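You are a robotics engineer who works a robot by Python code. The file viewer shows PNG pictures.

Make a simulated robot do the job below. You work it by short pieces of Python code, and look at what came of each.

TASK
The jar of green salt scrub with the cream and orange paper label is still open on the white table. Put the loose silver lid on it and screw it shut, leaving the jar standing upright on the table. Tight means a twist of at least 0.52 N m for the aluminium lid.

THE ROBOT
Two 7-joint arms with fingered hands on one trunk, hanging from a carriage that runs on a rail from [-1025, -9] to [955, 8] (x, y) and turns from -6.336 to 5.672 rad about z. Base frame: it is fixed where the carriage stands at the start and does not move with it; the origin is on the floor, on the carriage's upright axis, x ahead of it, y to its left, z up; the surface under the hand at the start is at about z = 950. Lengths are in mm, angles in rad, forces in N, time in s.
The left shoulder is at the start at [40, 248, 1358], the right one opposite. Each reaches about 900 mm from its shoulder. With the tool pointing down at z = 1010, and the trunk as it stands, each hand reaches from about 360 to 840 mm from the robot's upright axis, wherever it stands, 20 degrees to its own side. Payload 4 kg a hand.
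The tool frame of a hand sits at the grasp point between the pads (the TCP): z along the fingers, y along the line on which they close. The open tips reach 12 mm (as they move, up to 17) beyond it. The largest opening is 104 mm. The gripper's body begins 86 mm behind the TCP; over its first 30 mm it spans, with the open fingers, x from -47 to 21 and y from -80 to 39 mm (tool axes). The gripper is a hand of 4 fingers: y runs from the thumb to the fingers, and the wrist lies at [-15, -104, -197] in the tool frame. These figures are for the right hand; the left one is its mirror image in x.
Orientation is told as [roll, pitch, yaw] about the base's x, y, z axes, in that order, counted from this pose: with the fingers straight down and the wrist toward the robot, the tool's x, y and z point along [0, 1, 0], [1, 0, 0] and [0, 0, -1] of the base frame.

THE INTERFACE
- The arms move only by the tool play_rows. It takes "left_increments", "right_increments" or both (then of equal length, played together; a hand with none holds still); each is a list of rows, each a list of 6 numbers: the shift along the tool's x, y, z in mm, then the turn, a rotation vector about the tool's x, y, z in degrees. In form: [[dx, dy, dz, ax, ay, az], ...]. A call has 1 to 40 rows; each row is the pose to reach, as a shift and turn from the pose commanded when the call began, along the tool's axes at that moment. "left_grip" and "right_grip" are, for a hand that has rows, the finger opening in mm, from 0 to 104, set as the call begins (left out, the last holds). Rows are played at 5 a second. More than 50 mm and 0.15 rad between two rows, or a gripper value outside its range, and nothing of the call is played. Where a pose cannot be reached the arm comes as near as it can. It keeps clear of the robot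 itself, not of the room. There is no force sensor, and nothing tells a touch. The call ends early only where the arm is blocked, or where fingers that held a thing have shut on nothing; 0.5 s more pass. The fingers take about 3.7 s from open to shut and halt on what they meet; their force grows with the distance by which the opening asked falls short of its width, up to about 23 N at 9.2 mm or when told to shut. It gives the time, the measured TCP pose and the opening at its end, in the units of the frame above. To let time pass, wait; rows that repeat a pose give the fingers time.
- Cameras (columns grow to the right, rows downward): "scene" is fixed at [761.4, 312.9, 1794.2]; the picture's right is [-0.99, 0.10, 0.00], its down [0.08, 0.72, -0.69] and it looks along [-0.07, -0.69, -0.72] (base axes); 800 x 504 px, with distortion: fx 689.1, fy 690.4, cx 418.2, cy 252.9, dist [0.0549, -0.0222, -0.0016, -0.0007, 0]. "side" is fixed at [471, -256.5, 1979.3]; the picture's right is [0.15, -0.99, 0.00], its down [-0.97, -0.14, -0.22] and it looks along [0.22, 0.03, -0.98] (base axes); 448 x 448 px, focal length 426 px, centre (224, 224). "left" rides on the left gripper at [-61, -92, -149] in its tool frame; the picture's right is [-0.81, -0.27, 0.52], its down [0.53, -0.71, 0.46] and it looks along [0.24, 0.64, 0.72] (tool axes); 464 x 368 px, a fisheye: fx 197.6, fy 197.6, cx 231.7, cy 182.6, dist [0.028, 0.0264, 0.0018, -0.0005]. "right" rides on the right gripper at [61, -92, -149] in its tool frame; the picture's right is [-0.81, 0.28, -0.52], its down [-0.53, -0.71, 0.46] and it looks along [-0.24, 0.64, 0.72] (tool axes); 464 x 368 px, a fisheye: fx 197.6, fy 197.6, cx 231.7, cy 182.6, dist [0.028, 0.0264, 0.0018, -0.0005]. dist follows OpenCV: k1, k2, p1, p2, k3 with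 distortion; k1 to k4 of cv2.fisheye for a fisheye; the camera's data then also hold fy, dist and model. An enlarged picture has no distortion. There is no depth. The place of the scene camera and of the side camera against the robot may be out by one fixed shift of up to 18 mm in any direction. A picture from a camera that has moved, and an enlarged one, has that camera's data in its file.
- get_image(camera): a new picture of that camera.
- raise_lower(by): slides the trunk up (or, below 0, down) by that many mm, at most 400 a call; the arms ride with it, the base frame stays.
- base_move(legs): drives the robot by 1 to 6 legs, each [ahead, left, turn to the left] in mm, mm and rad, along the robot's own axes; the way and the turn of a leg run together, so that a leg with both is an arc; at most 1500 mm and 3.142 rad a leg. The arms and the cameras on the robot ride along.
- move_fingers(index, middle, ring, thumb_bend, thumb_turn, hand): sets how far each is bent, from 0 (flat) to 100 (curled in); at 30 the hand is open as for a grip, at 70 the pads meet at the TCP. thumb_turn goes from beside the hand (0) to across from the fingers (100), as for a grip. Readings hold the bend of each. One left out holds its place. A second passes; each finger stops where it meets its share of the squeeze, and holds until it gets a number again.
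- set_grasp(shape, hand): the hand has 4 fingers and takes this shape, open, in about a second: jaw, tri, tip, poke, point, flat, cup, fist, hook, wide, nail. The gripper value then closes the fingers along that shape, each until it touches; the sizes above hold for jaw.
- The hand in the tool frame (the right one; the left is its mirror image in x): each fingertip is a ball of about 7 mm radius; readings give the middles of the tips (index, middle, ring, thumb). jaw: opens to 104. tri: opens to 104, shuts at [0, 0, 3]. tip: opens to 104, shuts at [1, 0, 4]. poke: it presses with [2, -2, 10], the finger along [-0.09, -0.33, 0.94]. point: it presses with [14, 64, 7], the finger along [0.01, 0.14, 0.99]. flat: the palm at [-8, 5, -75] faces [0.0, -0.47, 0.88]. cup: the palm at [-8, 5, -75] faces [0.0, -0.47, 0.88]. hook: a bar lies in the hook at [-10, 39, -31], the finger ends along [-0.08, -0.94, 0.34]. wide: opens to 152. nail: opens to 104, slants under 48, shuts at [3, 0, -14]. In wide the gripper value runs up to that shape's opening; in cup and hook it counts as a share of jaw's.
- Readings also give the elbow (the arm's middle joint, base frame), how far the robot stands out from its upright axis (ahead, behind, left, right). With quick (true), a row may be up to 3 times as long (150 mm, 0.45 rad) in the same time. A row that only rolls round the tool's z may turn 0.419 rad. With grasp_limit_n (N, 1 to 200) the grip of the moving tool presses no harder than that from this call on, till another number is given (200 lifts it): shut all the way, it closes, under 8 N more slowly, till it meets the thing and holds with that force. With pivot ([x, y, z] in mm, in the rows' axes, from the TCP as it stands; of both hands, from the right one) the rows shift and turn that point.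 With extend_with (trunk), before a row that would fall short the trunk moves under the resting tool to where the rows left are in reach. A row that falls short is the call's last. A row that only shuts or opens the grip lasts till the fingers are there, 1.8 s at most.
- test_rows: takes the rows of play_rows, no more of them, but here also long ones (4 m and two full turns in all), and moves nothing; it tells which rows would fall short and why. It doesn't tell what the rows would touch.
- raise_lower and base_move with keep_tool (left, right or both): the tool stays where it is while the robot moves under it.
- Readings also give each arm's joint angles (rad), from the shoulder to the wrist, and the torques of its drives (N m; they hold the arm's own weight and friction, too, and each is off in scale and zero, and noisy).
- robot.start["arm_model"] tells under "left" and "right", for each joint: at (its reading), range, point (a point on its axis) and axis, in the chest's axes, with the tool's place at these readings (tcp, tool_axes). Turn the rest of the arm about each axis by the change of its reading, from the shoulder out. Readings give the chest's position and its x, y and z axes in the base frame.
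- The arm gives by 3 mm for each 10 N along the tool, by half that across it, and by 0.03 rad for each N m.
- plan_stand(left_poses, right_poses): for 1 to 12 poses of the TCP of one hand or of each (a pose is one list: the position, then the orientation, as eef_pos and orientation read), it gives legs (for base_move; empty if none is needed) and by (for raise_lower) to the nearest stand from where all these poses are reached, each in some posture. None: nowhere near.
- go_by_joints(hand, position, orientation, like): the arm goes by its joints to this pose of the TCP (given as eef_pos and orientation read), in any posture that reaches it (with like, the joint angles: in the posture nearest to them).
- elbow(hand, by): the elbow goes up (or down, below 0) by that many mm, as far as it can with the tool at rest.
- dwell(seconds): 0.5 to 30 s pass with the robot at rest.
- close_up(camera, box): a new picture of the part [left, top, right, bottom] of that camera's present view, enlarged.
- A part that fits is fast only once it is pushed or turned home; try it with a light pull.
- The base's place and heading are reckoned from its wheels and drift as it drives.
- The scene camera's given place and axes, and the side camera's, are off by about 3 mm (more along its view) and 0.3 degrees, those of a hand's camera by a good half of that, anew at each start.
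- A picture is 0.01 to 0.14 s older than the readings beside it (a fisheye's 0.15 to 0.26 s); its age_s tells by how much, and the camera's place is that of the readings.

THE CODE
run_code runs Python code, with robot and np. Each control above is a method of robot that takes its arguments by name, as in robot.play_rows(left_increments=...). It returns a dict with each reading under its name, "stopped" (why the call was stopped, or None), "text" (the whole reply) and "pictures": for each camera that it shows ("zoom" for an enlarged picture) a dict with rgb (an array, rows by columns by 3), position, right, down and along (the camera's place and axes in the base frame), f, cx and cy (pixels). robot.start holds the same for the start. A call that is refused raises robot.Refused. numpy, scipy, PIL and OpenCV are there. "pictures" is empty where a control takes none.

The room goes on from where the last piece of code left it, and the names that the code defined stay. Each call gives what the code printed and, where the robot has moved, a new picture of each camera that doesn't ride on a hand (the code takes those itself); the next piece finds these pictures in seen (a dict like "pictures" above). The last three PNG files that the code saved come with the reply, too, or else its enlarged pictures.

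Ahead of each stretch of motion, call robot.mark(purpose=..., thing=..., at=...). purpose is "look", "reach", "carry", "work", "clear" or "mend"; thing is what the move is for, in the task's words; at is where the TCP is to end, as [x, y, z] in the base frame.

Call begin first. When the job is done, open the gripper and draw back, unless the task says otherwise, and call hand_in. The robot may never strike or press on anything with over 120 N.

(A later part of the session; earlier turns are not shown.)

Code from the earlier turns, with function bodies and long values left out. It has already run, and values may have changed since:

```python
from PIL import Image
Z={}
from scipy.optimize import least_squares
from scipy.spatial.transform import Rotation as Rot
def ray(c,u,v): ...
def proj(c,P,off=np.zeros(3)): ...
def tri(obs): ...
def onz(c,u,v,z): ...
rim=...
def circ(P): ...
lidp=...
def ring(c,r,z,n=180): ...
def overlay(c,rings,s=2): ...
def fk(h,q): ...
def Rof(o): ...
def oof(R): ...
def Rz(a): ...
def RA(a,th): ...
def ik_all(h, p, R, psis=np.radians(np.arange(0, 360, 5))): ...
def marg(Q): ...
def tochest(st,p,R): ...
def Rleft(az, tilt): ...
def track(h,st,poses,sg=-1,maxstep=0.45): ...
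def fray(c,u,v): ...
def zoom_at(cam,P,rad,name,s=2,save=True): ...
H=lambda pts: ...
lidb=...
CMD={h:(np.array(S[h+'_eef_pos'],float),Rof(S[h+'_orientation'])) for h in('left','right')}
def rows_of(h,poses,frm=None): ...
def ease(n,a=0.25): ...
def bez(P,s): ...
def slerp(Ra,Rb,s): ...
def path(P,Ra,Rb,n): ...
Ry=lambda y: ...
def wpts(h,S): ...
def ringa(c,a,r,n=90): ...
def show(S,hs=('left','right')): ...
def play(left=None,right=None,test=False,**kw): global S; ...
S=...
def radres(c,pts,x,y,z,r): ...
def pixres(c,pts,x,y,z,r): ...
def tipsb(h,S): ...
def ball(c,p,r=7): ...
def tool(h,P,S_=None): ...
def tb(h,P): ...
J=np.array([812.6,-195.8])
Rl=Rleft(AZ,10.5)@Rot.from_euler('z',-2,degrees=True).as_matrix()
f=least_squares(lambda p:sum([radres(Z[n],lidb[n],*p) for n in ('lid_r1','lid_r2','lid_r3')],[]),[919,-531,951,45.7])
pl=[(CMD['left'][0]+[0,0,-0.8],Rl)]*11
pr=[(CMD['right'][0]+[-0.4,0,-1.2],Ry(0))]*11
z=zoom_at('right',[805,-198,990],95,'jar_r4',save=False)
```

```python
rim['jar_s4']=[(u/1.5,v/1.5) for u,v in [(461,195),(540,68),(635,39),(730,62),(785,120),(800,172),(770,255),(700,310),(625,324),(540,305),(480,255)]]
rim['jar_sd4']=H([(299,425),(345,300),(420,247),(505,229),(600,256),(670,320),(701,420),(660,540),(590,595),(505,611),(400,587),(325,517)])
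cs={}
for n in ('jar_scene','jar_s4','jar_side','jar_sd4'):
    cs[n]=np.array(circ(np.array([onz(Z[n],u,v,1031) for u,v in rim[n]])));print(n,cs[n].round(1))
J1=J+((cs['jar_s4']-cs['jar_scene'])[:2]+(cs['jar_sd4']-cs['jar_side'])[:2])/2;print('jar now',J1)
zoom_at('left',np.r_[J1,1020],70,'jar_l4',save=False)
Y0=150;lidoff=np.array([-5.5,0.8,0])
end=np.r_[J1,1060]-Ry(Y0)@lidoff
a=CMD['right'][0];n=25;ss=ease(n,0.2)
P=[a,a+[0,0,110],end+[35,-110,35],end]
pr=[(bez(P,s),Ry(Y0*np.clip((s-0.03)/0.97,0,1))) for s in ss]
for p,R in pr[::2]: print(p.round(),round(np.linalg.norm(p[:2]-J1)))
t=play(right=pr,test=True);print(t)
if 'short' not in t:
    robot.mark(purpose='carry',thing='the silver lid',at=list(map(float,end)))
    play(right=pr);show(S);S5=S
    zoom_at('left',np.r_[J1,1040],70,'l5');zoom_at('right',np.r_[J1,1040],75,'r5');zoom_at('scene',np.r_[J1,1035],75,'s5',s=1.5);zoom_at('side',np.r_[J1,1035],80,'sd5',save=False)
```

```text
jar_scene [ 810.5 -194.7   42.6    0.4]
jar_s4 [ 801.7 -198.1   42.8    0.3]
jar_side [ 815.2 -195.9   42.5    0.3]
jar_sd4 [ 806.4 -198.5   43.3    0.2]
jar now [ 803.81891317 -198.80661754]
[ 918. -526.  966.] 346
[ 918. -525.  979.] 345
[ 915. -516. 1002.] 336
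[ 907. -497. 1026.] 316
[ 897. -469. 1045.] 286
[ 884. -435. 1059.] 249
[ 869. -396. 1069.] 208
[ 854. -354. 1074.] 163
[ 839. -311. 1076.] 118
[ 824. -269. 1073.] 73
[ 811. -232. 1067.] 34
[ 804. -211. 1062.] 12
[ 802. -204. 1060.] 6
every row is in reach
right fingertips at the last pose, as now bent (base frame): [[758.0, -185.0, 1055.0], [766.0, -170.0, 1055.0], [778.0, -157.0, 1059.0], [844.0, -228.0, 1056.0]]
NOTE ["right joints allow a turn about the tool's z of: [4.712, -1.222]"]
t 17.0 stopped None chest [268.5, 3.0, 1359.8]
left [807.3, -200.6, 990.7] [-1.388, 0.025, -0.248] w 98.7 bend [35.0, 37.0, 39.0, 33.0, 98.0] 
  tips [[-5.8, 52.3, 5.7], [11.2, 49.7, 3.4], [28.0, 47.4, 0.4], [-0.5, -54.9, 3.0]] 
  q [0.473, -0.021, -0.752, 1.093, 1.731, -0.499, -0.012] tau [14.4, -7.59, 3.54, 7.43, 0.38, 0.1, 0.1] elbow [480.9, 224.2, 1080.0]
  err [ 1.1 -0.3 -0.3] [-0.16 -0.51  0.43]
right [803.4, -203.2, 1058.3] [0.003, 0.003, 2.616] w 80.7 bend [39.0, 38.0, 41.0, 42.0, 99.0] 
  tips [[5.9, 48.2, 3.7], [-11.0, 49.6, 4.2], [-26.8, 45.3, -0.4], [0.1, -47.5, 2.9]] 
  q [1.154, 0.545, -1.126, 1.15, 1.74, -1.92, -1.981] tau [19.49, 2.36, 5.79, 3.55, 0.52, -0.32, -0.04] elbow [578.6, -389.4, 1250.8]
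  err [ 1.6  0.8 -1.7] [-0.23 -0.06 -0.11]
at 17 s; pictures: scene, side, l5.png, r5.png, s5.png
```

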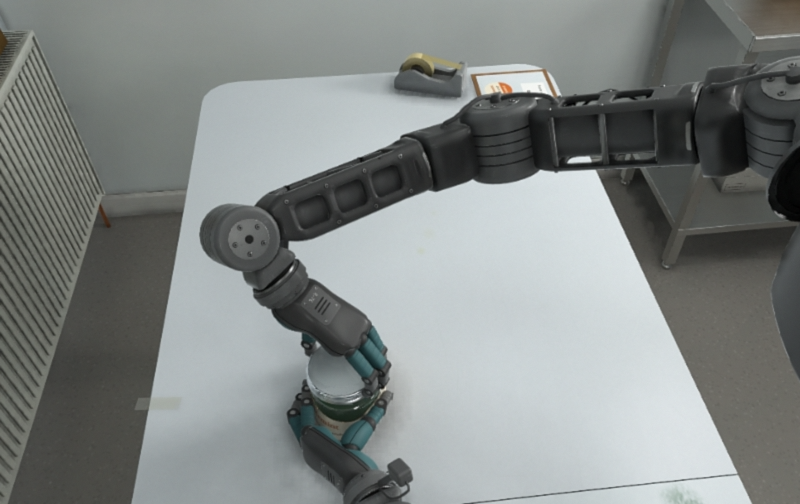

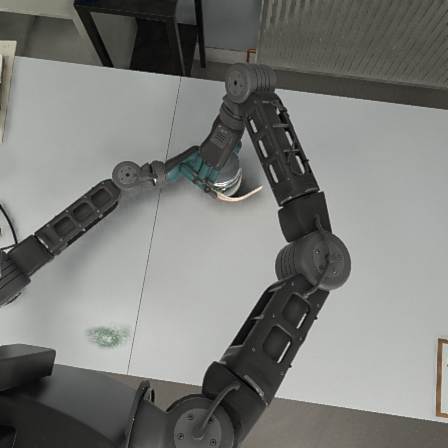

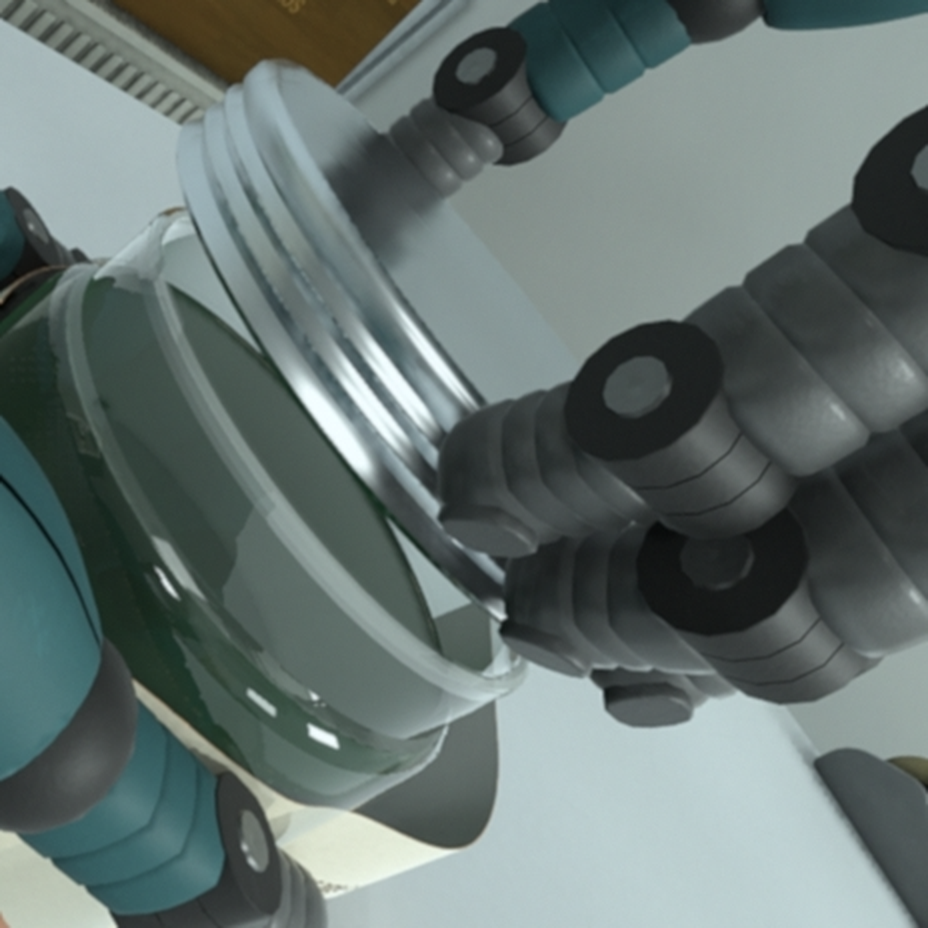

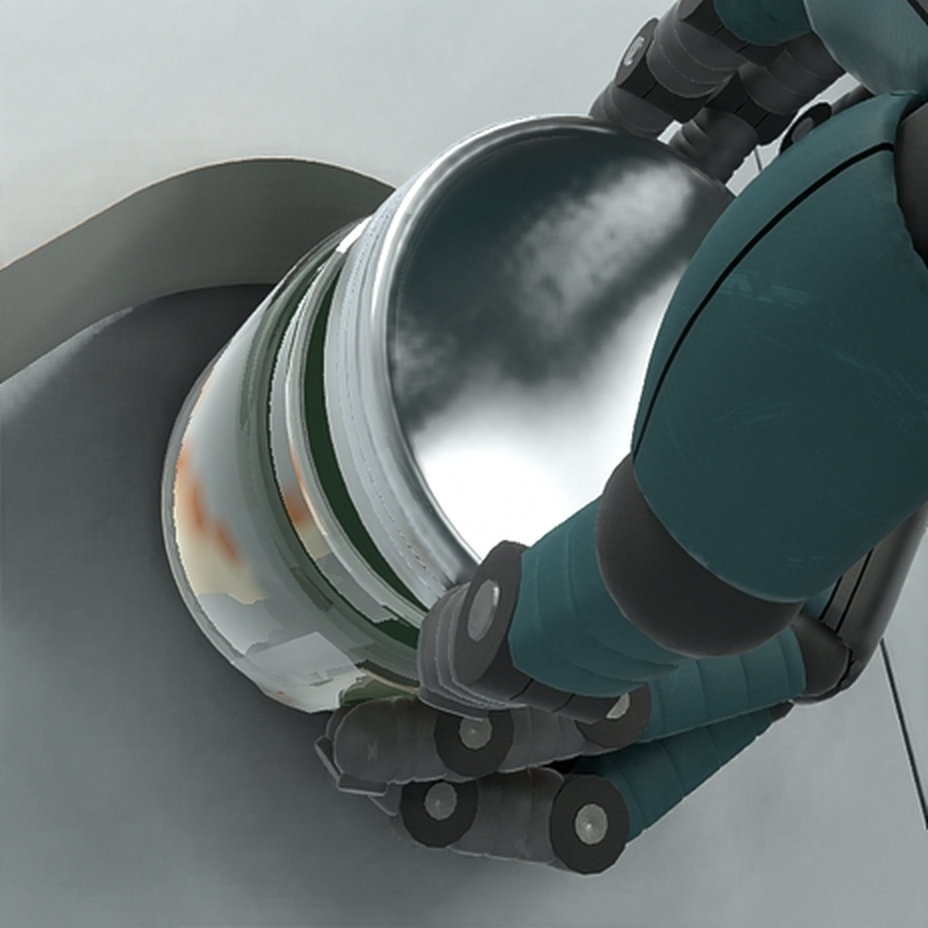

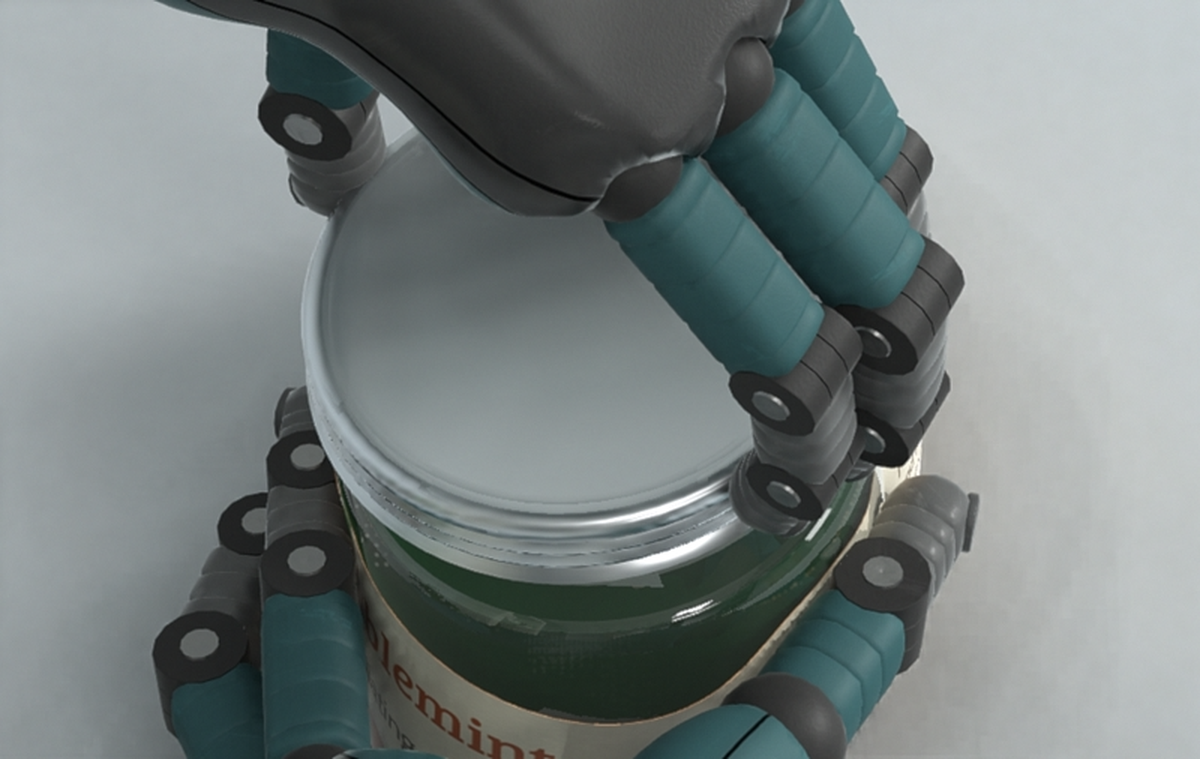

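```python
def frame(p):
    n=np.array([p[3],p[4],1.]);n/=np.linalg.norm(n);return np.array(p[:3]),n
def ringp(p,r,dz,n=720):
    c,a=frame(p);e=np.cross([0,1,0],a);e/=np.linalg.norm(e);f=np.cross(a,e);t=np.linspace(0,2*np.pi,n);return c+a*dz+r*(np.outer(np.cos(t),e)+np.outer(np.sin(t),f))
def cres(c,pts,R3):
    uv=proj(c,R3);out=[];dep=(R3.mean(0)-c['position'])@c['along']
    for q in pts:
        i=min(np.linalg.norm(uv-q,axis=1).argmin(),len(uv)-2);t=uv[i+1]-uv[i];t/=np.linalg.norm(t);d=np.array(q)-uv[i]
        out.append((t[0]*d[1]-t[1]*d[0])*dep/c['f'])
    return out
def fit(obs,p0,wt=0.0,zfix=None):
    def F(p):
        r=sum([cres(Z[n],pts,ringp(p,rr,dz)) for n,pts,rr,dz in obs],[])+[wt*p[3],wt*p[4]]
        if zfix: r.append(3*(p[2]-zfix))
        return r
    f=least_squares(F,p0,x_scale=[1,1,1,.02,.02]);print(f.x[:3].round(1),'tilt deg',np.degrees(f.x[3:]).round(1),'rms',f.fun.std().round(2));return f.x
S15=lambda pts:[(u/1.5,v/1.5) for u,v in pts]
lid_obs=[('l5',H([(178,160),(188,215),(215,275),(260,345),(320,425),(385,505),(440,565),(495,612)]),45.3,0),
('l5',H([(300,65),(350,103),(470,217),(570,345)]),44,15.3),
('r5',H([(325,370),(335,295),(360,240),(335,450),(370,530),(420,600)]),45.5,0.3),
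('r5',H([(440,155),(500,123),(560,114),(620,126),(720,182)]),44.3,15),
('s5',S15([(345,482),(400,535),(480,572),(570,586),(660,573),(730,541)]),45.5,0.3),
('s5',S15([(301,320),(312,255),(370,175),(410,132)]),44.3,15)]
pl5=fit(lid_obs,[804,-199,1045,0,0])
jar_obs=[('l5',H([(166,270),(178,345),(215,420),(265,495),(330,570),(400,640),(460,680),(505,683)]),41.5,0),
('r5',H([(287,380),(297,320),(320,268),(290,440),(315,520),(360,585),(410,625)]),42.6,-0.5),
('r5',H([(160,490),(170,430),(170,560),(200,630),(260,690)]),46.3,-79)]
pj5=fit(jar_obs,[804,-202,1032,0,0])
def ov(n,pl,pj,s=2):
    rs=[]
    if pl is not None: rs+=[ringp(pl,45.5,0,150),ringp(pl,44.2,15.2,150)]
    if pj is not None: rs+=[ringp(pj,42.6,0,150),ringp(pj,42.6,-13,150),ringp(pj,46.3,-20,150),ringp(pj,46.3,-79,150)]
    return overlay(Z[n],rs,s)
Image.fromarray(np.hstack([ov('l5',pl5,pj5),ov('r5',pl5,pj5)])).save('o1.png')
Image.fromarray(ov('s5',pl5,pj5)).save('o2.png');Image.fromarray(ov('sd5',pl5,pj5)).save('o3.png')
print('lid in tool',tool('right',pl5[:3]).round(1),'jar in left tool',tool('left',np.r_[pj5[:2],990]).round(1))
```

```text
[ 806.3 -196.4 1044.3] tilt deg [0.4 0.1] rms 0.61
[ 805.3 -201.1 1031.7] tilt deg [ 0.1 -1.4] rms 0.56
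lid in tool [-7.4  0.9 13.9] jar in left tool [ 0.6 -1.8  1.1]
at 17 s; pictures: o1.png, o2.png, o3.png
```

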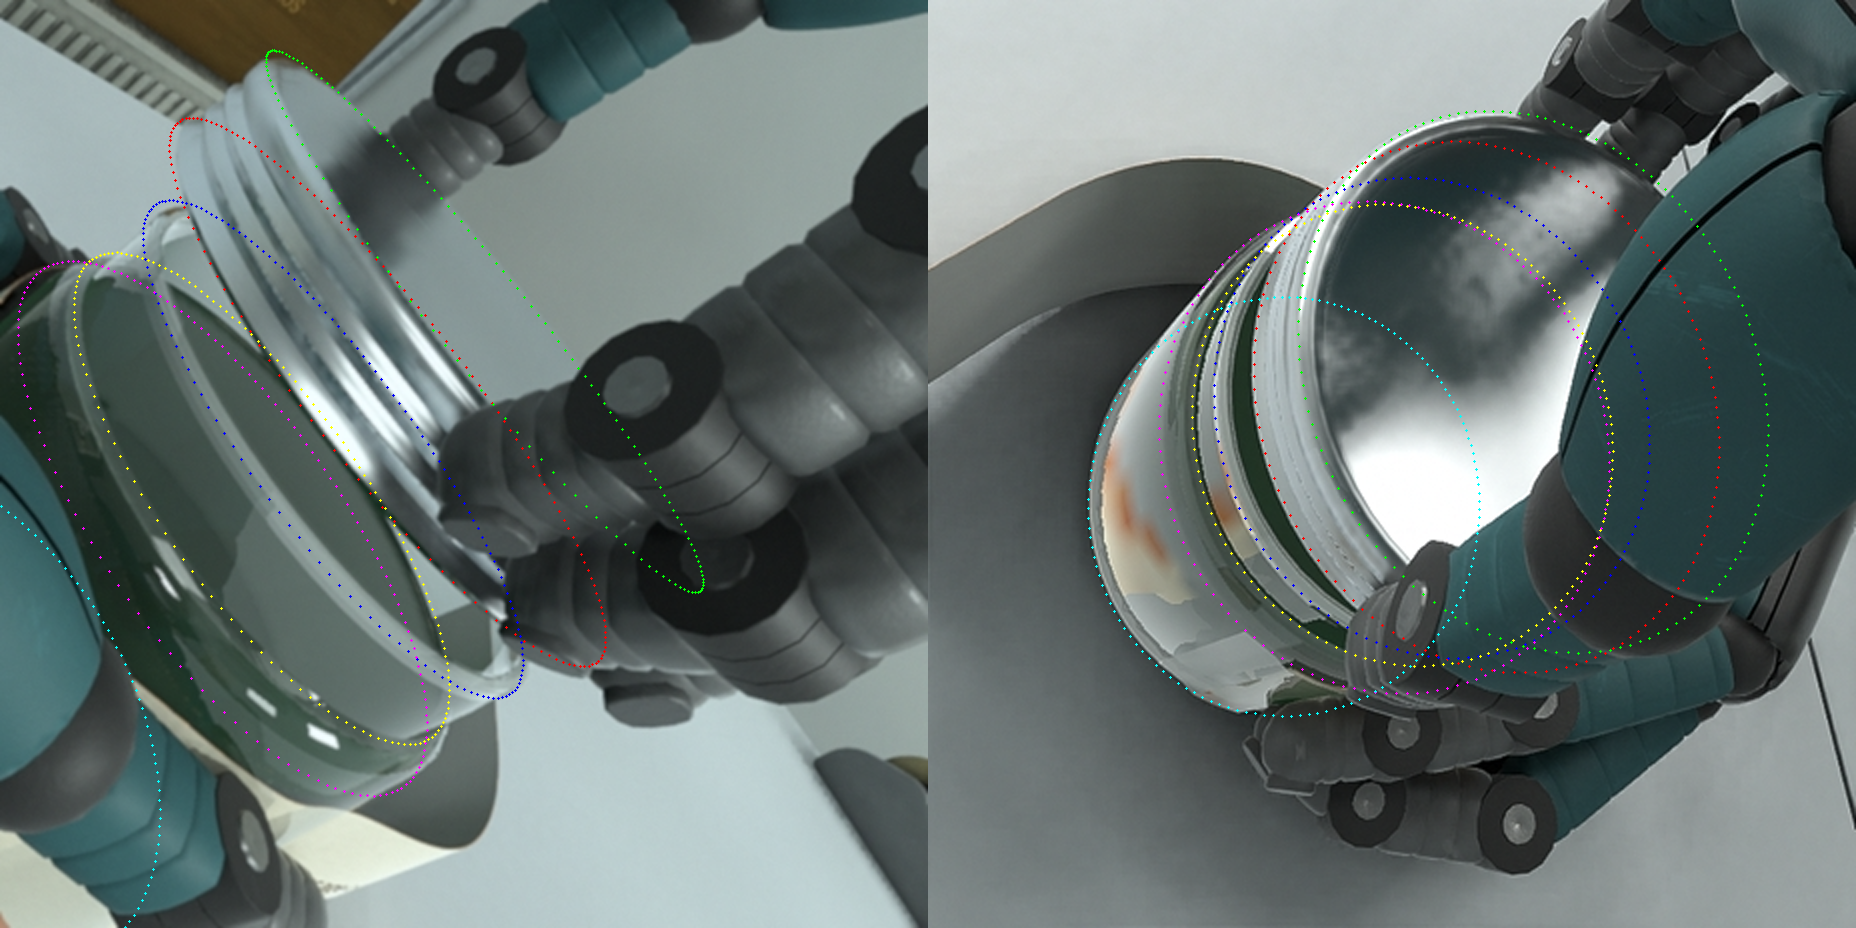

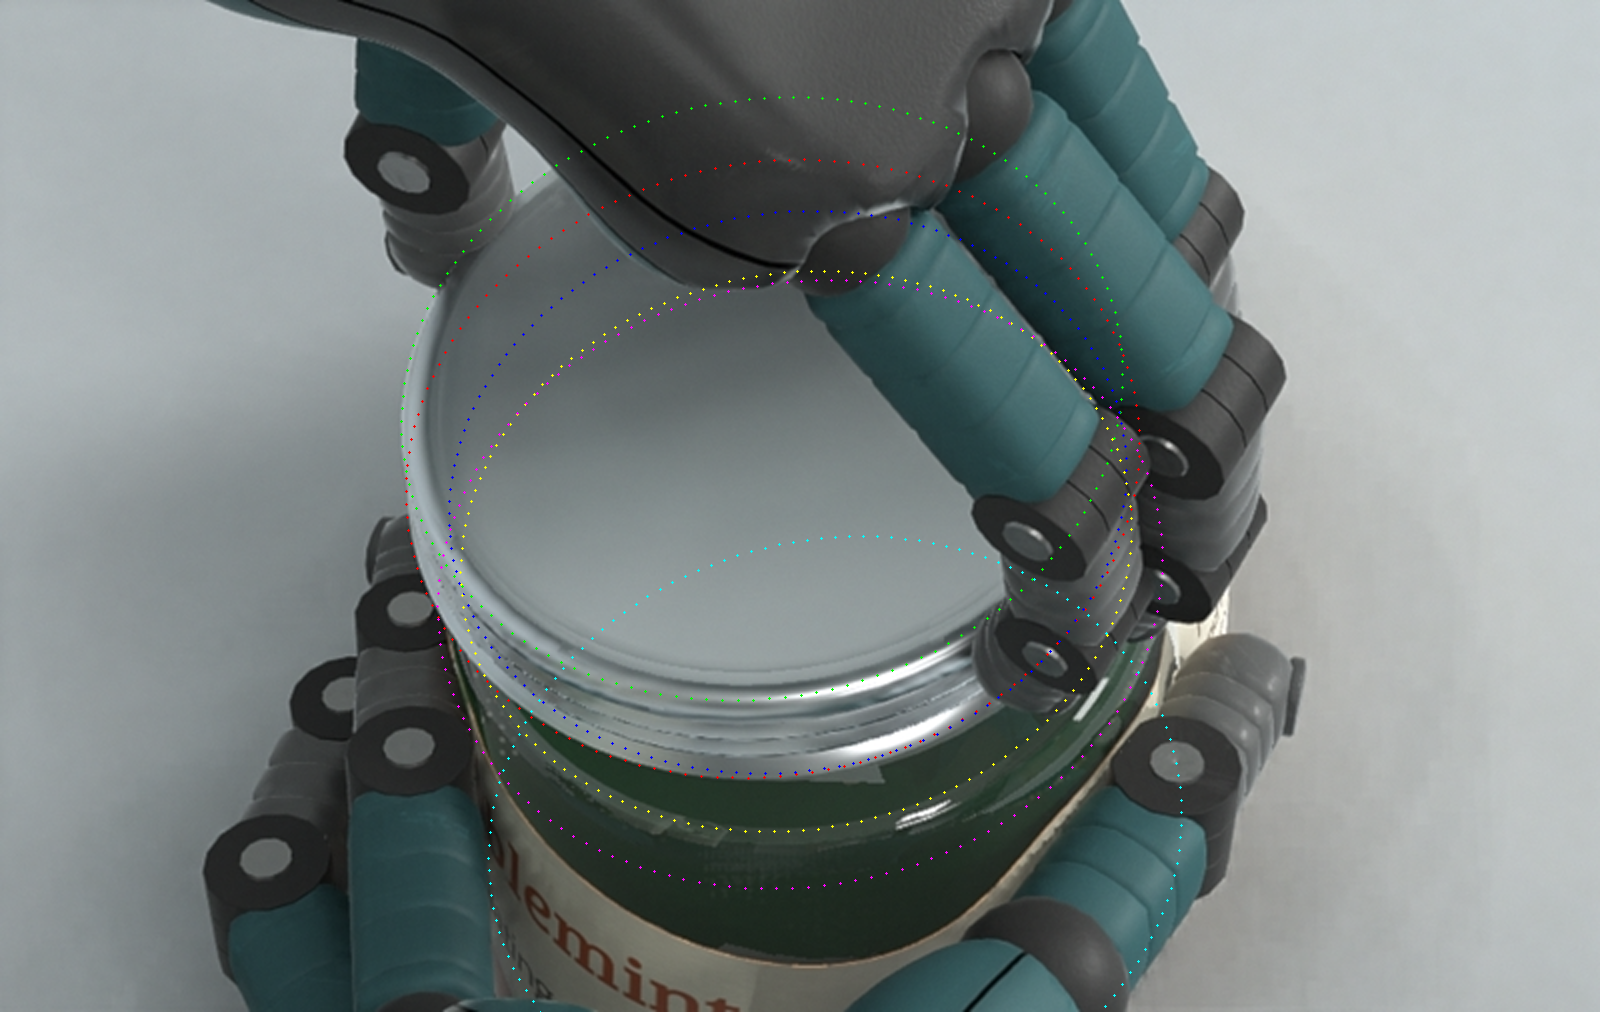

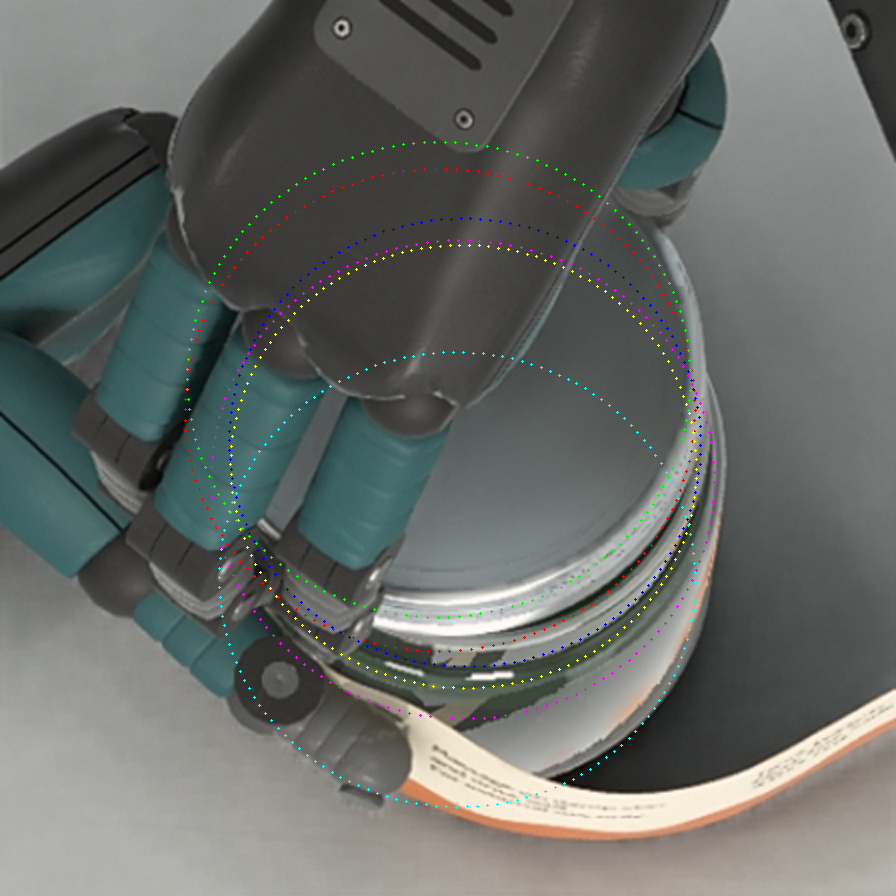

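```python
lid_obs2=lid_obs+[('sd5',H([(400,636),(450,636),(520,620),(590,580),(650,520),(690,450)]),45.5,0.3),('sd5',H([(690,280),(703,340)]),44.5,14.5)]
jar_obs2=jar_obs+[('sd5',H([(690,660),(640,725),(570,770)]),46.3,-79),('sd5',H([(726,450)]),46.3,-20),('sd5',H([(480,651),(620,600),(680,530)]),42.6,-0.5),
 ('l5',H([(161,214),(526,676)]),42.4,-0.5)]
def joint(lo,jo,pl0,pj0,prior,wtj=20):
    names=list(prior)
    def F(p):
        r=[]
        cams={n:dict(Z[n],position=Z[n]['position']+p[10+3*i:13+3*i]) for i,n in enumerate(names)}
        for obs,pp in ((lo,p[:5]),(jo,p[5:10])):
            for n,pts,rr,dz in obs: r+=cres(cams[n],pts,ringp(pp,rr,dz))
        for i,n in enumerate(names): r+=list((p[10+3*i:13+3*i]-prior[n][0])*0.4/prior[n][1])
        return r+[wtj*p[8],wtj*p[9]]
    f=least_squares(F,np.r_[pl0,pj0,np.concatenate([prior[n][0] for n in names])],x_scale=[1,1,1,.02,.02]*2+[1]*3*len(names))
    p=f.x;print('lid',p[:3].round(1),np.degrees(p[3:5]).round(1),'jar',p[5:8].round(1),np.degrees(p[8:10]).round(1),'d',(p[5:8]-p[:3]).round(1),'rms',f.fun.std().round(2));print({n:p[10+3*i:13+3*i].round(1) for i,n in enumerate(names)})
    return p[:5],p[5:10],{n:p[10+3*i:13+3*i] for i,n in enumerate(names)}
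pl5,pj5,co=joint(lid_obs2,jar_obs2,pl5,pj5,{'l5':([0,0,0],2),'r5':([0,0,0],2),'s5':([2.1,-1.1,1],0.8),'sd5':([-2.6,0.1,1],0.8)})
for n in co: Z[n+'c']=dict(Z[n],position=Z[n]['position']+co[n])
Image.fromarray(np.hstack([ov('l5c',pl5,pj5),ov('r5c',pl5,pj5)])).save('o1.png')
Image.fromarray(ov('s5c',pl5,pj5)).save('o2.png');Image.fromarray(ov('sd5c',pl5,pj5,3)).save('o3.png')
print('lid in tool',tool('right',pl5[:3]).round(1))
```

```text
lid [ 807.3 -197.4 1045.2] [0.6 1.1] jar [ 806.  -201.7 1032. ] [ 0.5 -0.8] d [ -1.3  -4.3 -13.1] rms 0.54
{'l5': array([0.9, 1.5, 0.8]), 'r5': array([ 1. , -1.2,  2.4]), 's5': array([ 1.8, -1.2,  1. ]), 'sd5': array([-2.6,  0.1,  0.5])}
lid in tool [-7.1 -0.4 13.1]
at 17 s; pictures: o1.png, o2.png, o3.png
```

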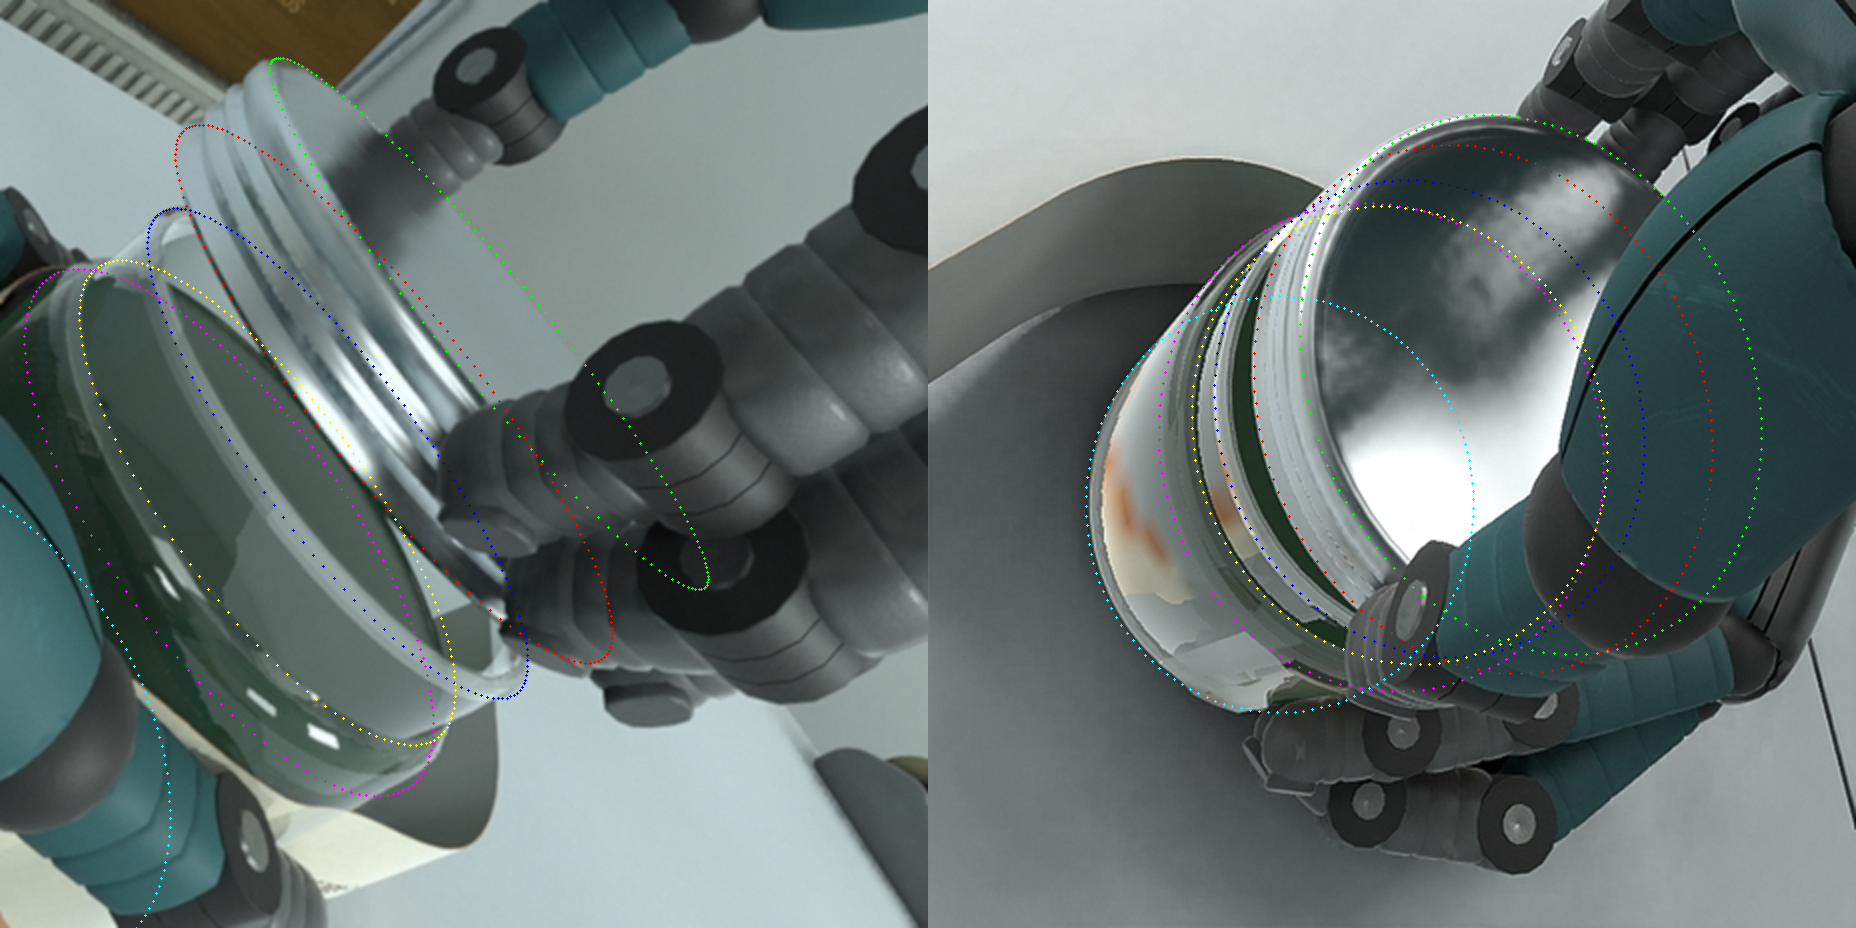

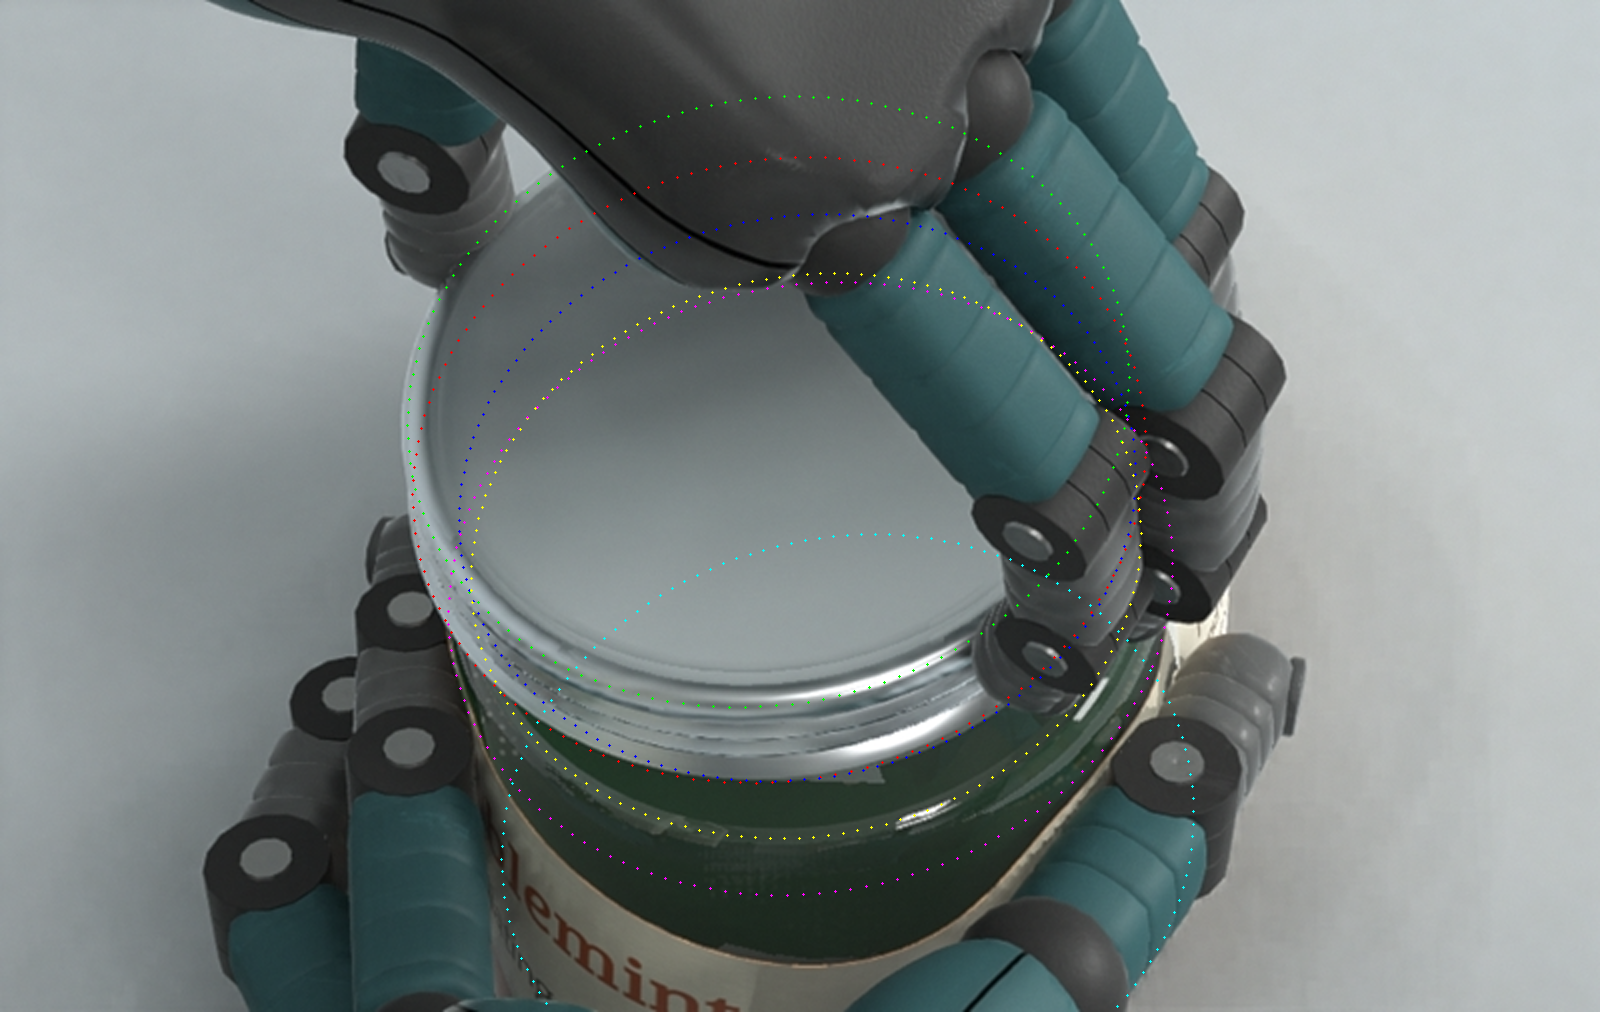

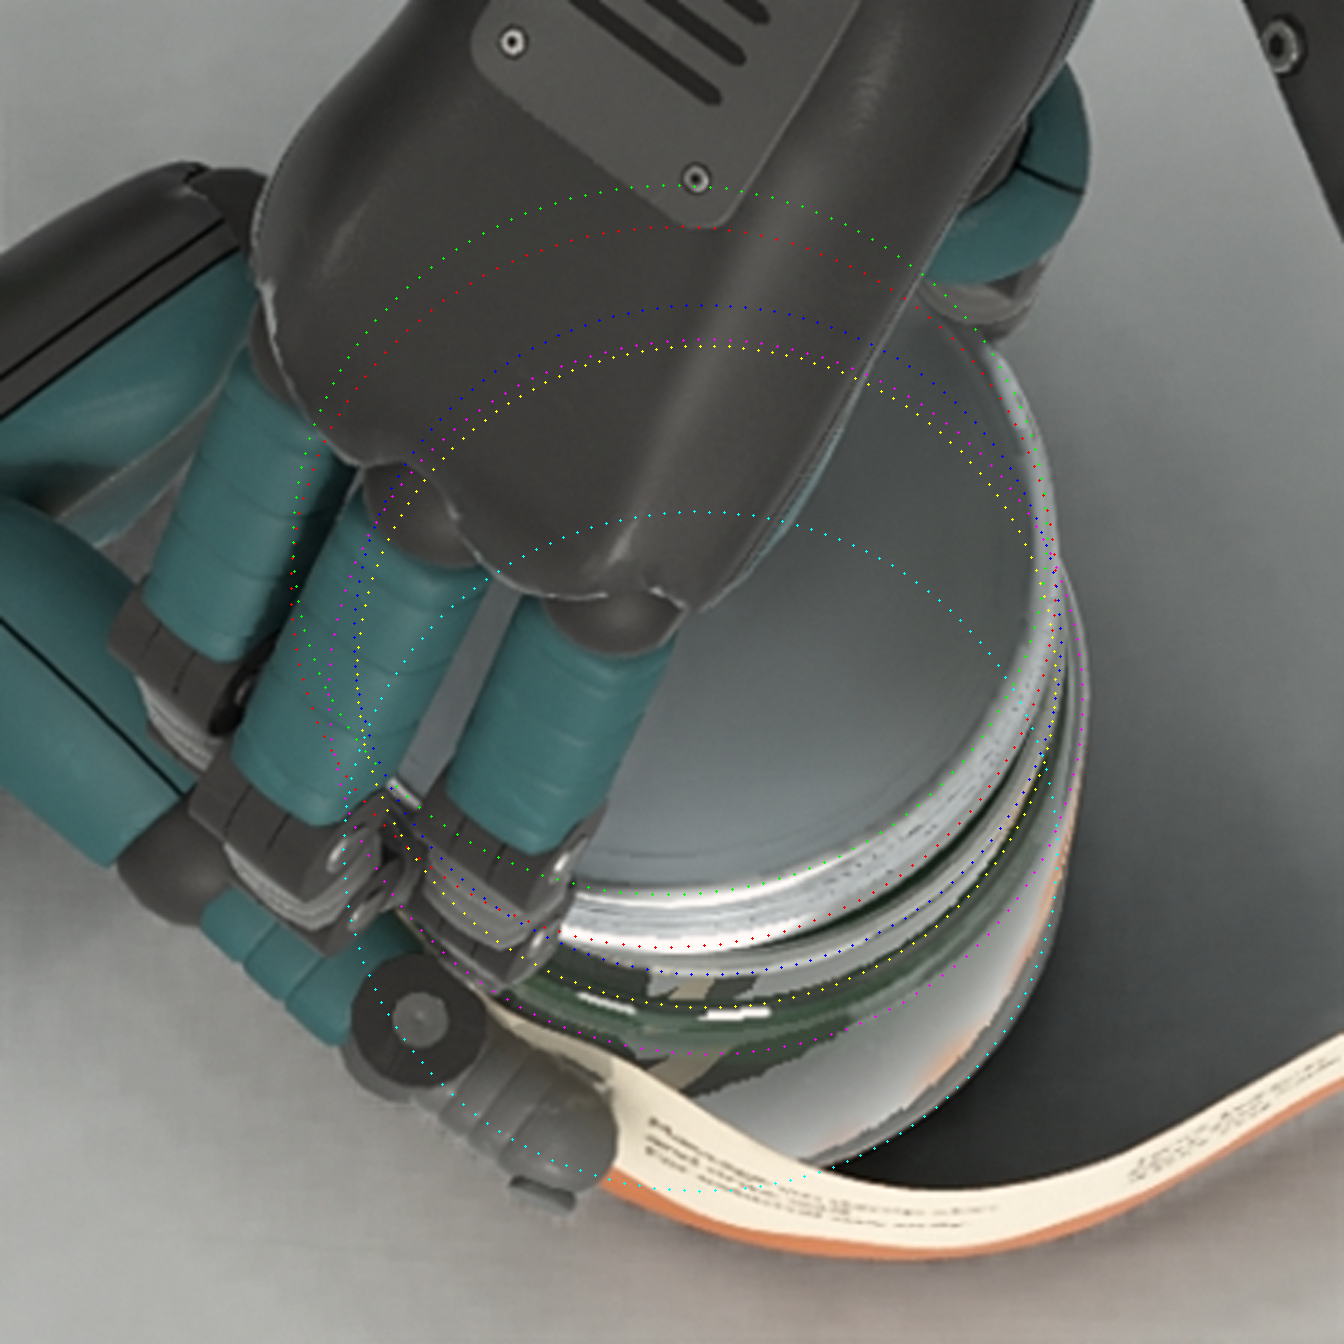

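```python
LO=np.array([-7.0,0,13.3])   # lid's lower centre in the right tool frame
Rbase=Rot.from_euler('x',1.2,degrees=True).as_matrix()@Ry(Y0)
def lidpose(c,turn): 
    R=Rz(-np.radians(turn))@Rbase;return (np.array(c,float)-R@LO,R)
c0=CMD['right'][0]+CMD['right'][1]@LO
c1=c0+[-1.3,-4.3,-12.0]
pr=[]
for s in (0.25,0.6,0.87,1):
    k=min(1,s*1.4);R=slerp(CMD['right'][1],Rbase,k);c=c0+(c1-c0)*[k,k,s];pr.append((c-R@LO,R))
robot.mark(purpose='carry',thing='the silver lid',at=list(map(float,pr[-1][0]-[0,0,12])))
play(right=pr);show(S);S6=S
Jc=pj5[:2]
def look(k,z=1032):
    zoom_at('left',np.r_[Jc,z],70,'l%d'%k,save=False);zoom_at('right',np.r_[Jc,z],75,'r%d'%k,save=False);zoom_at('scene',np.r_[Jc,z-10],80,'s%d'%k,save=False);zoom_at('side',np.r_[Jc,z-10],85,'sd%d'%k,save=False)
    for n in ('l','r','s','sd'): Z['%s%dc'%(n,k)]=dict(Z['%s%d'%(n,k)],position=Z['%s%d'%(n,k)]['position']+co[n+'5'])
look(6)
pl6=np.r_[tb('right',LO),0.01,0];print(pl6)
Image.fromarray(np.hstack([ov('l6c',pl6,pj5),ov('r6c',pl6,pj5)])).save('o1.png')
Image.fromarray(ov('s6c',pl6,pj5)).save('o2.png');Image.fromarray(ov('sd6c',pl6,pj5,3)).save('o3.png')
```

```text
NOTE ["right joints allow a turn about the tool's z of: [4.712, -1.047]"]
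t 18.3 stopped None chest [269.2, 2.7, 1358.8]
left [807.3, -200.6, 990.7] [-1.388, 0.025, -0.248] w 98.7 bend [35.0, 37.0, 39.0, 33.0, 98.0] 
  tips [[-5.8, 52.3, 5.7], [11.2, 49.7, 3.4], [28.0, 47.4, 0.4], [-0.5, -54.9, 3.0]] 
  q [0.473, -0.021, -0.75, 1.091, 1.733, -0.501, -0.014] tau [14.6, -6.79, 3.68, 8.35, 0.3, 0.2, 0.15] elbow [477.9, 220.7, 1078.7]
  err [ 1.1 -0.3 -0.3] [-0.16 -0.51  0.43]
right [800.7, -208.2, 1047.2] [-0.017, -0.005, 2.614] w 81.6 bend [39.0, 38.0, 41.0, 42.0, 99.0] 
  tips [[6.3, 46.9, 4.6], [-11.0, 49.6, 4.2], [-26.8, 45.3, -0.4], [0.5, -49.1, 3.4]] 
  q [1.166, 0.571, -1.185, 1.147, 1.785, -1.873, -2.021] tau [19.38, 1.87, 5.65, 3.07, 0.49, -0.51, -0.06] elbow [578.7, -397.9, 1255.2]
  err [ 0.2  0.3 -0.7] [-0.21 -0.24 -0.23]
[ 804.28056521 -201.9242019  1034.02108081    0.01          0.        ]
at 18 s; pictures: scene, side, o1.png, o2.png, o3.png
```

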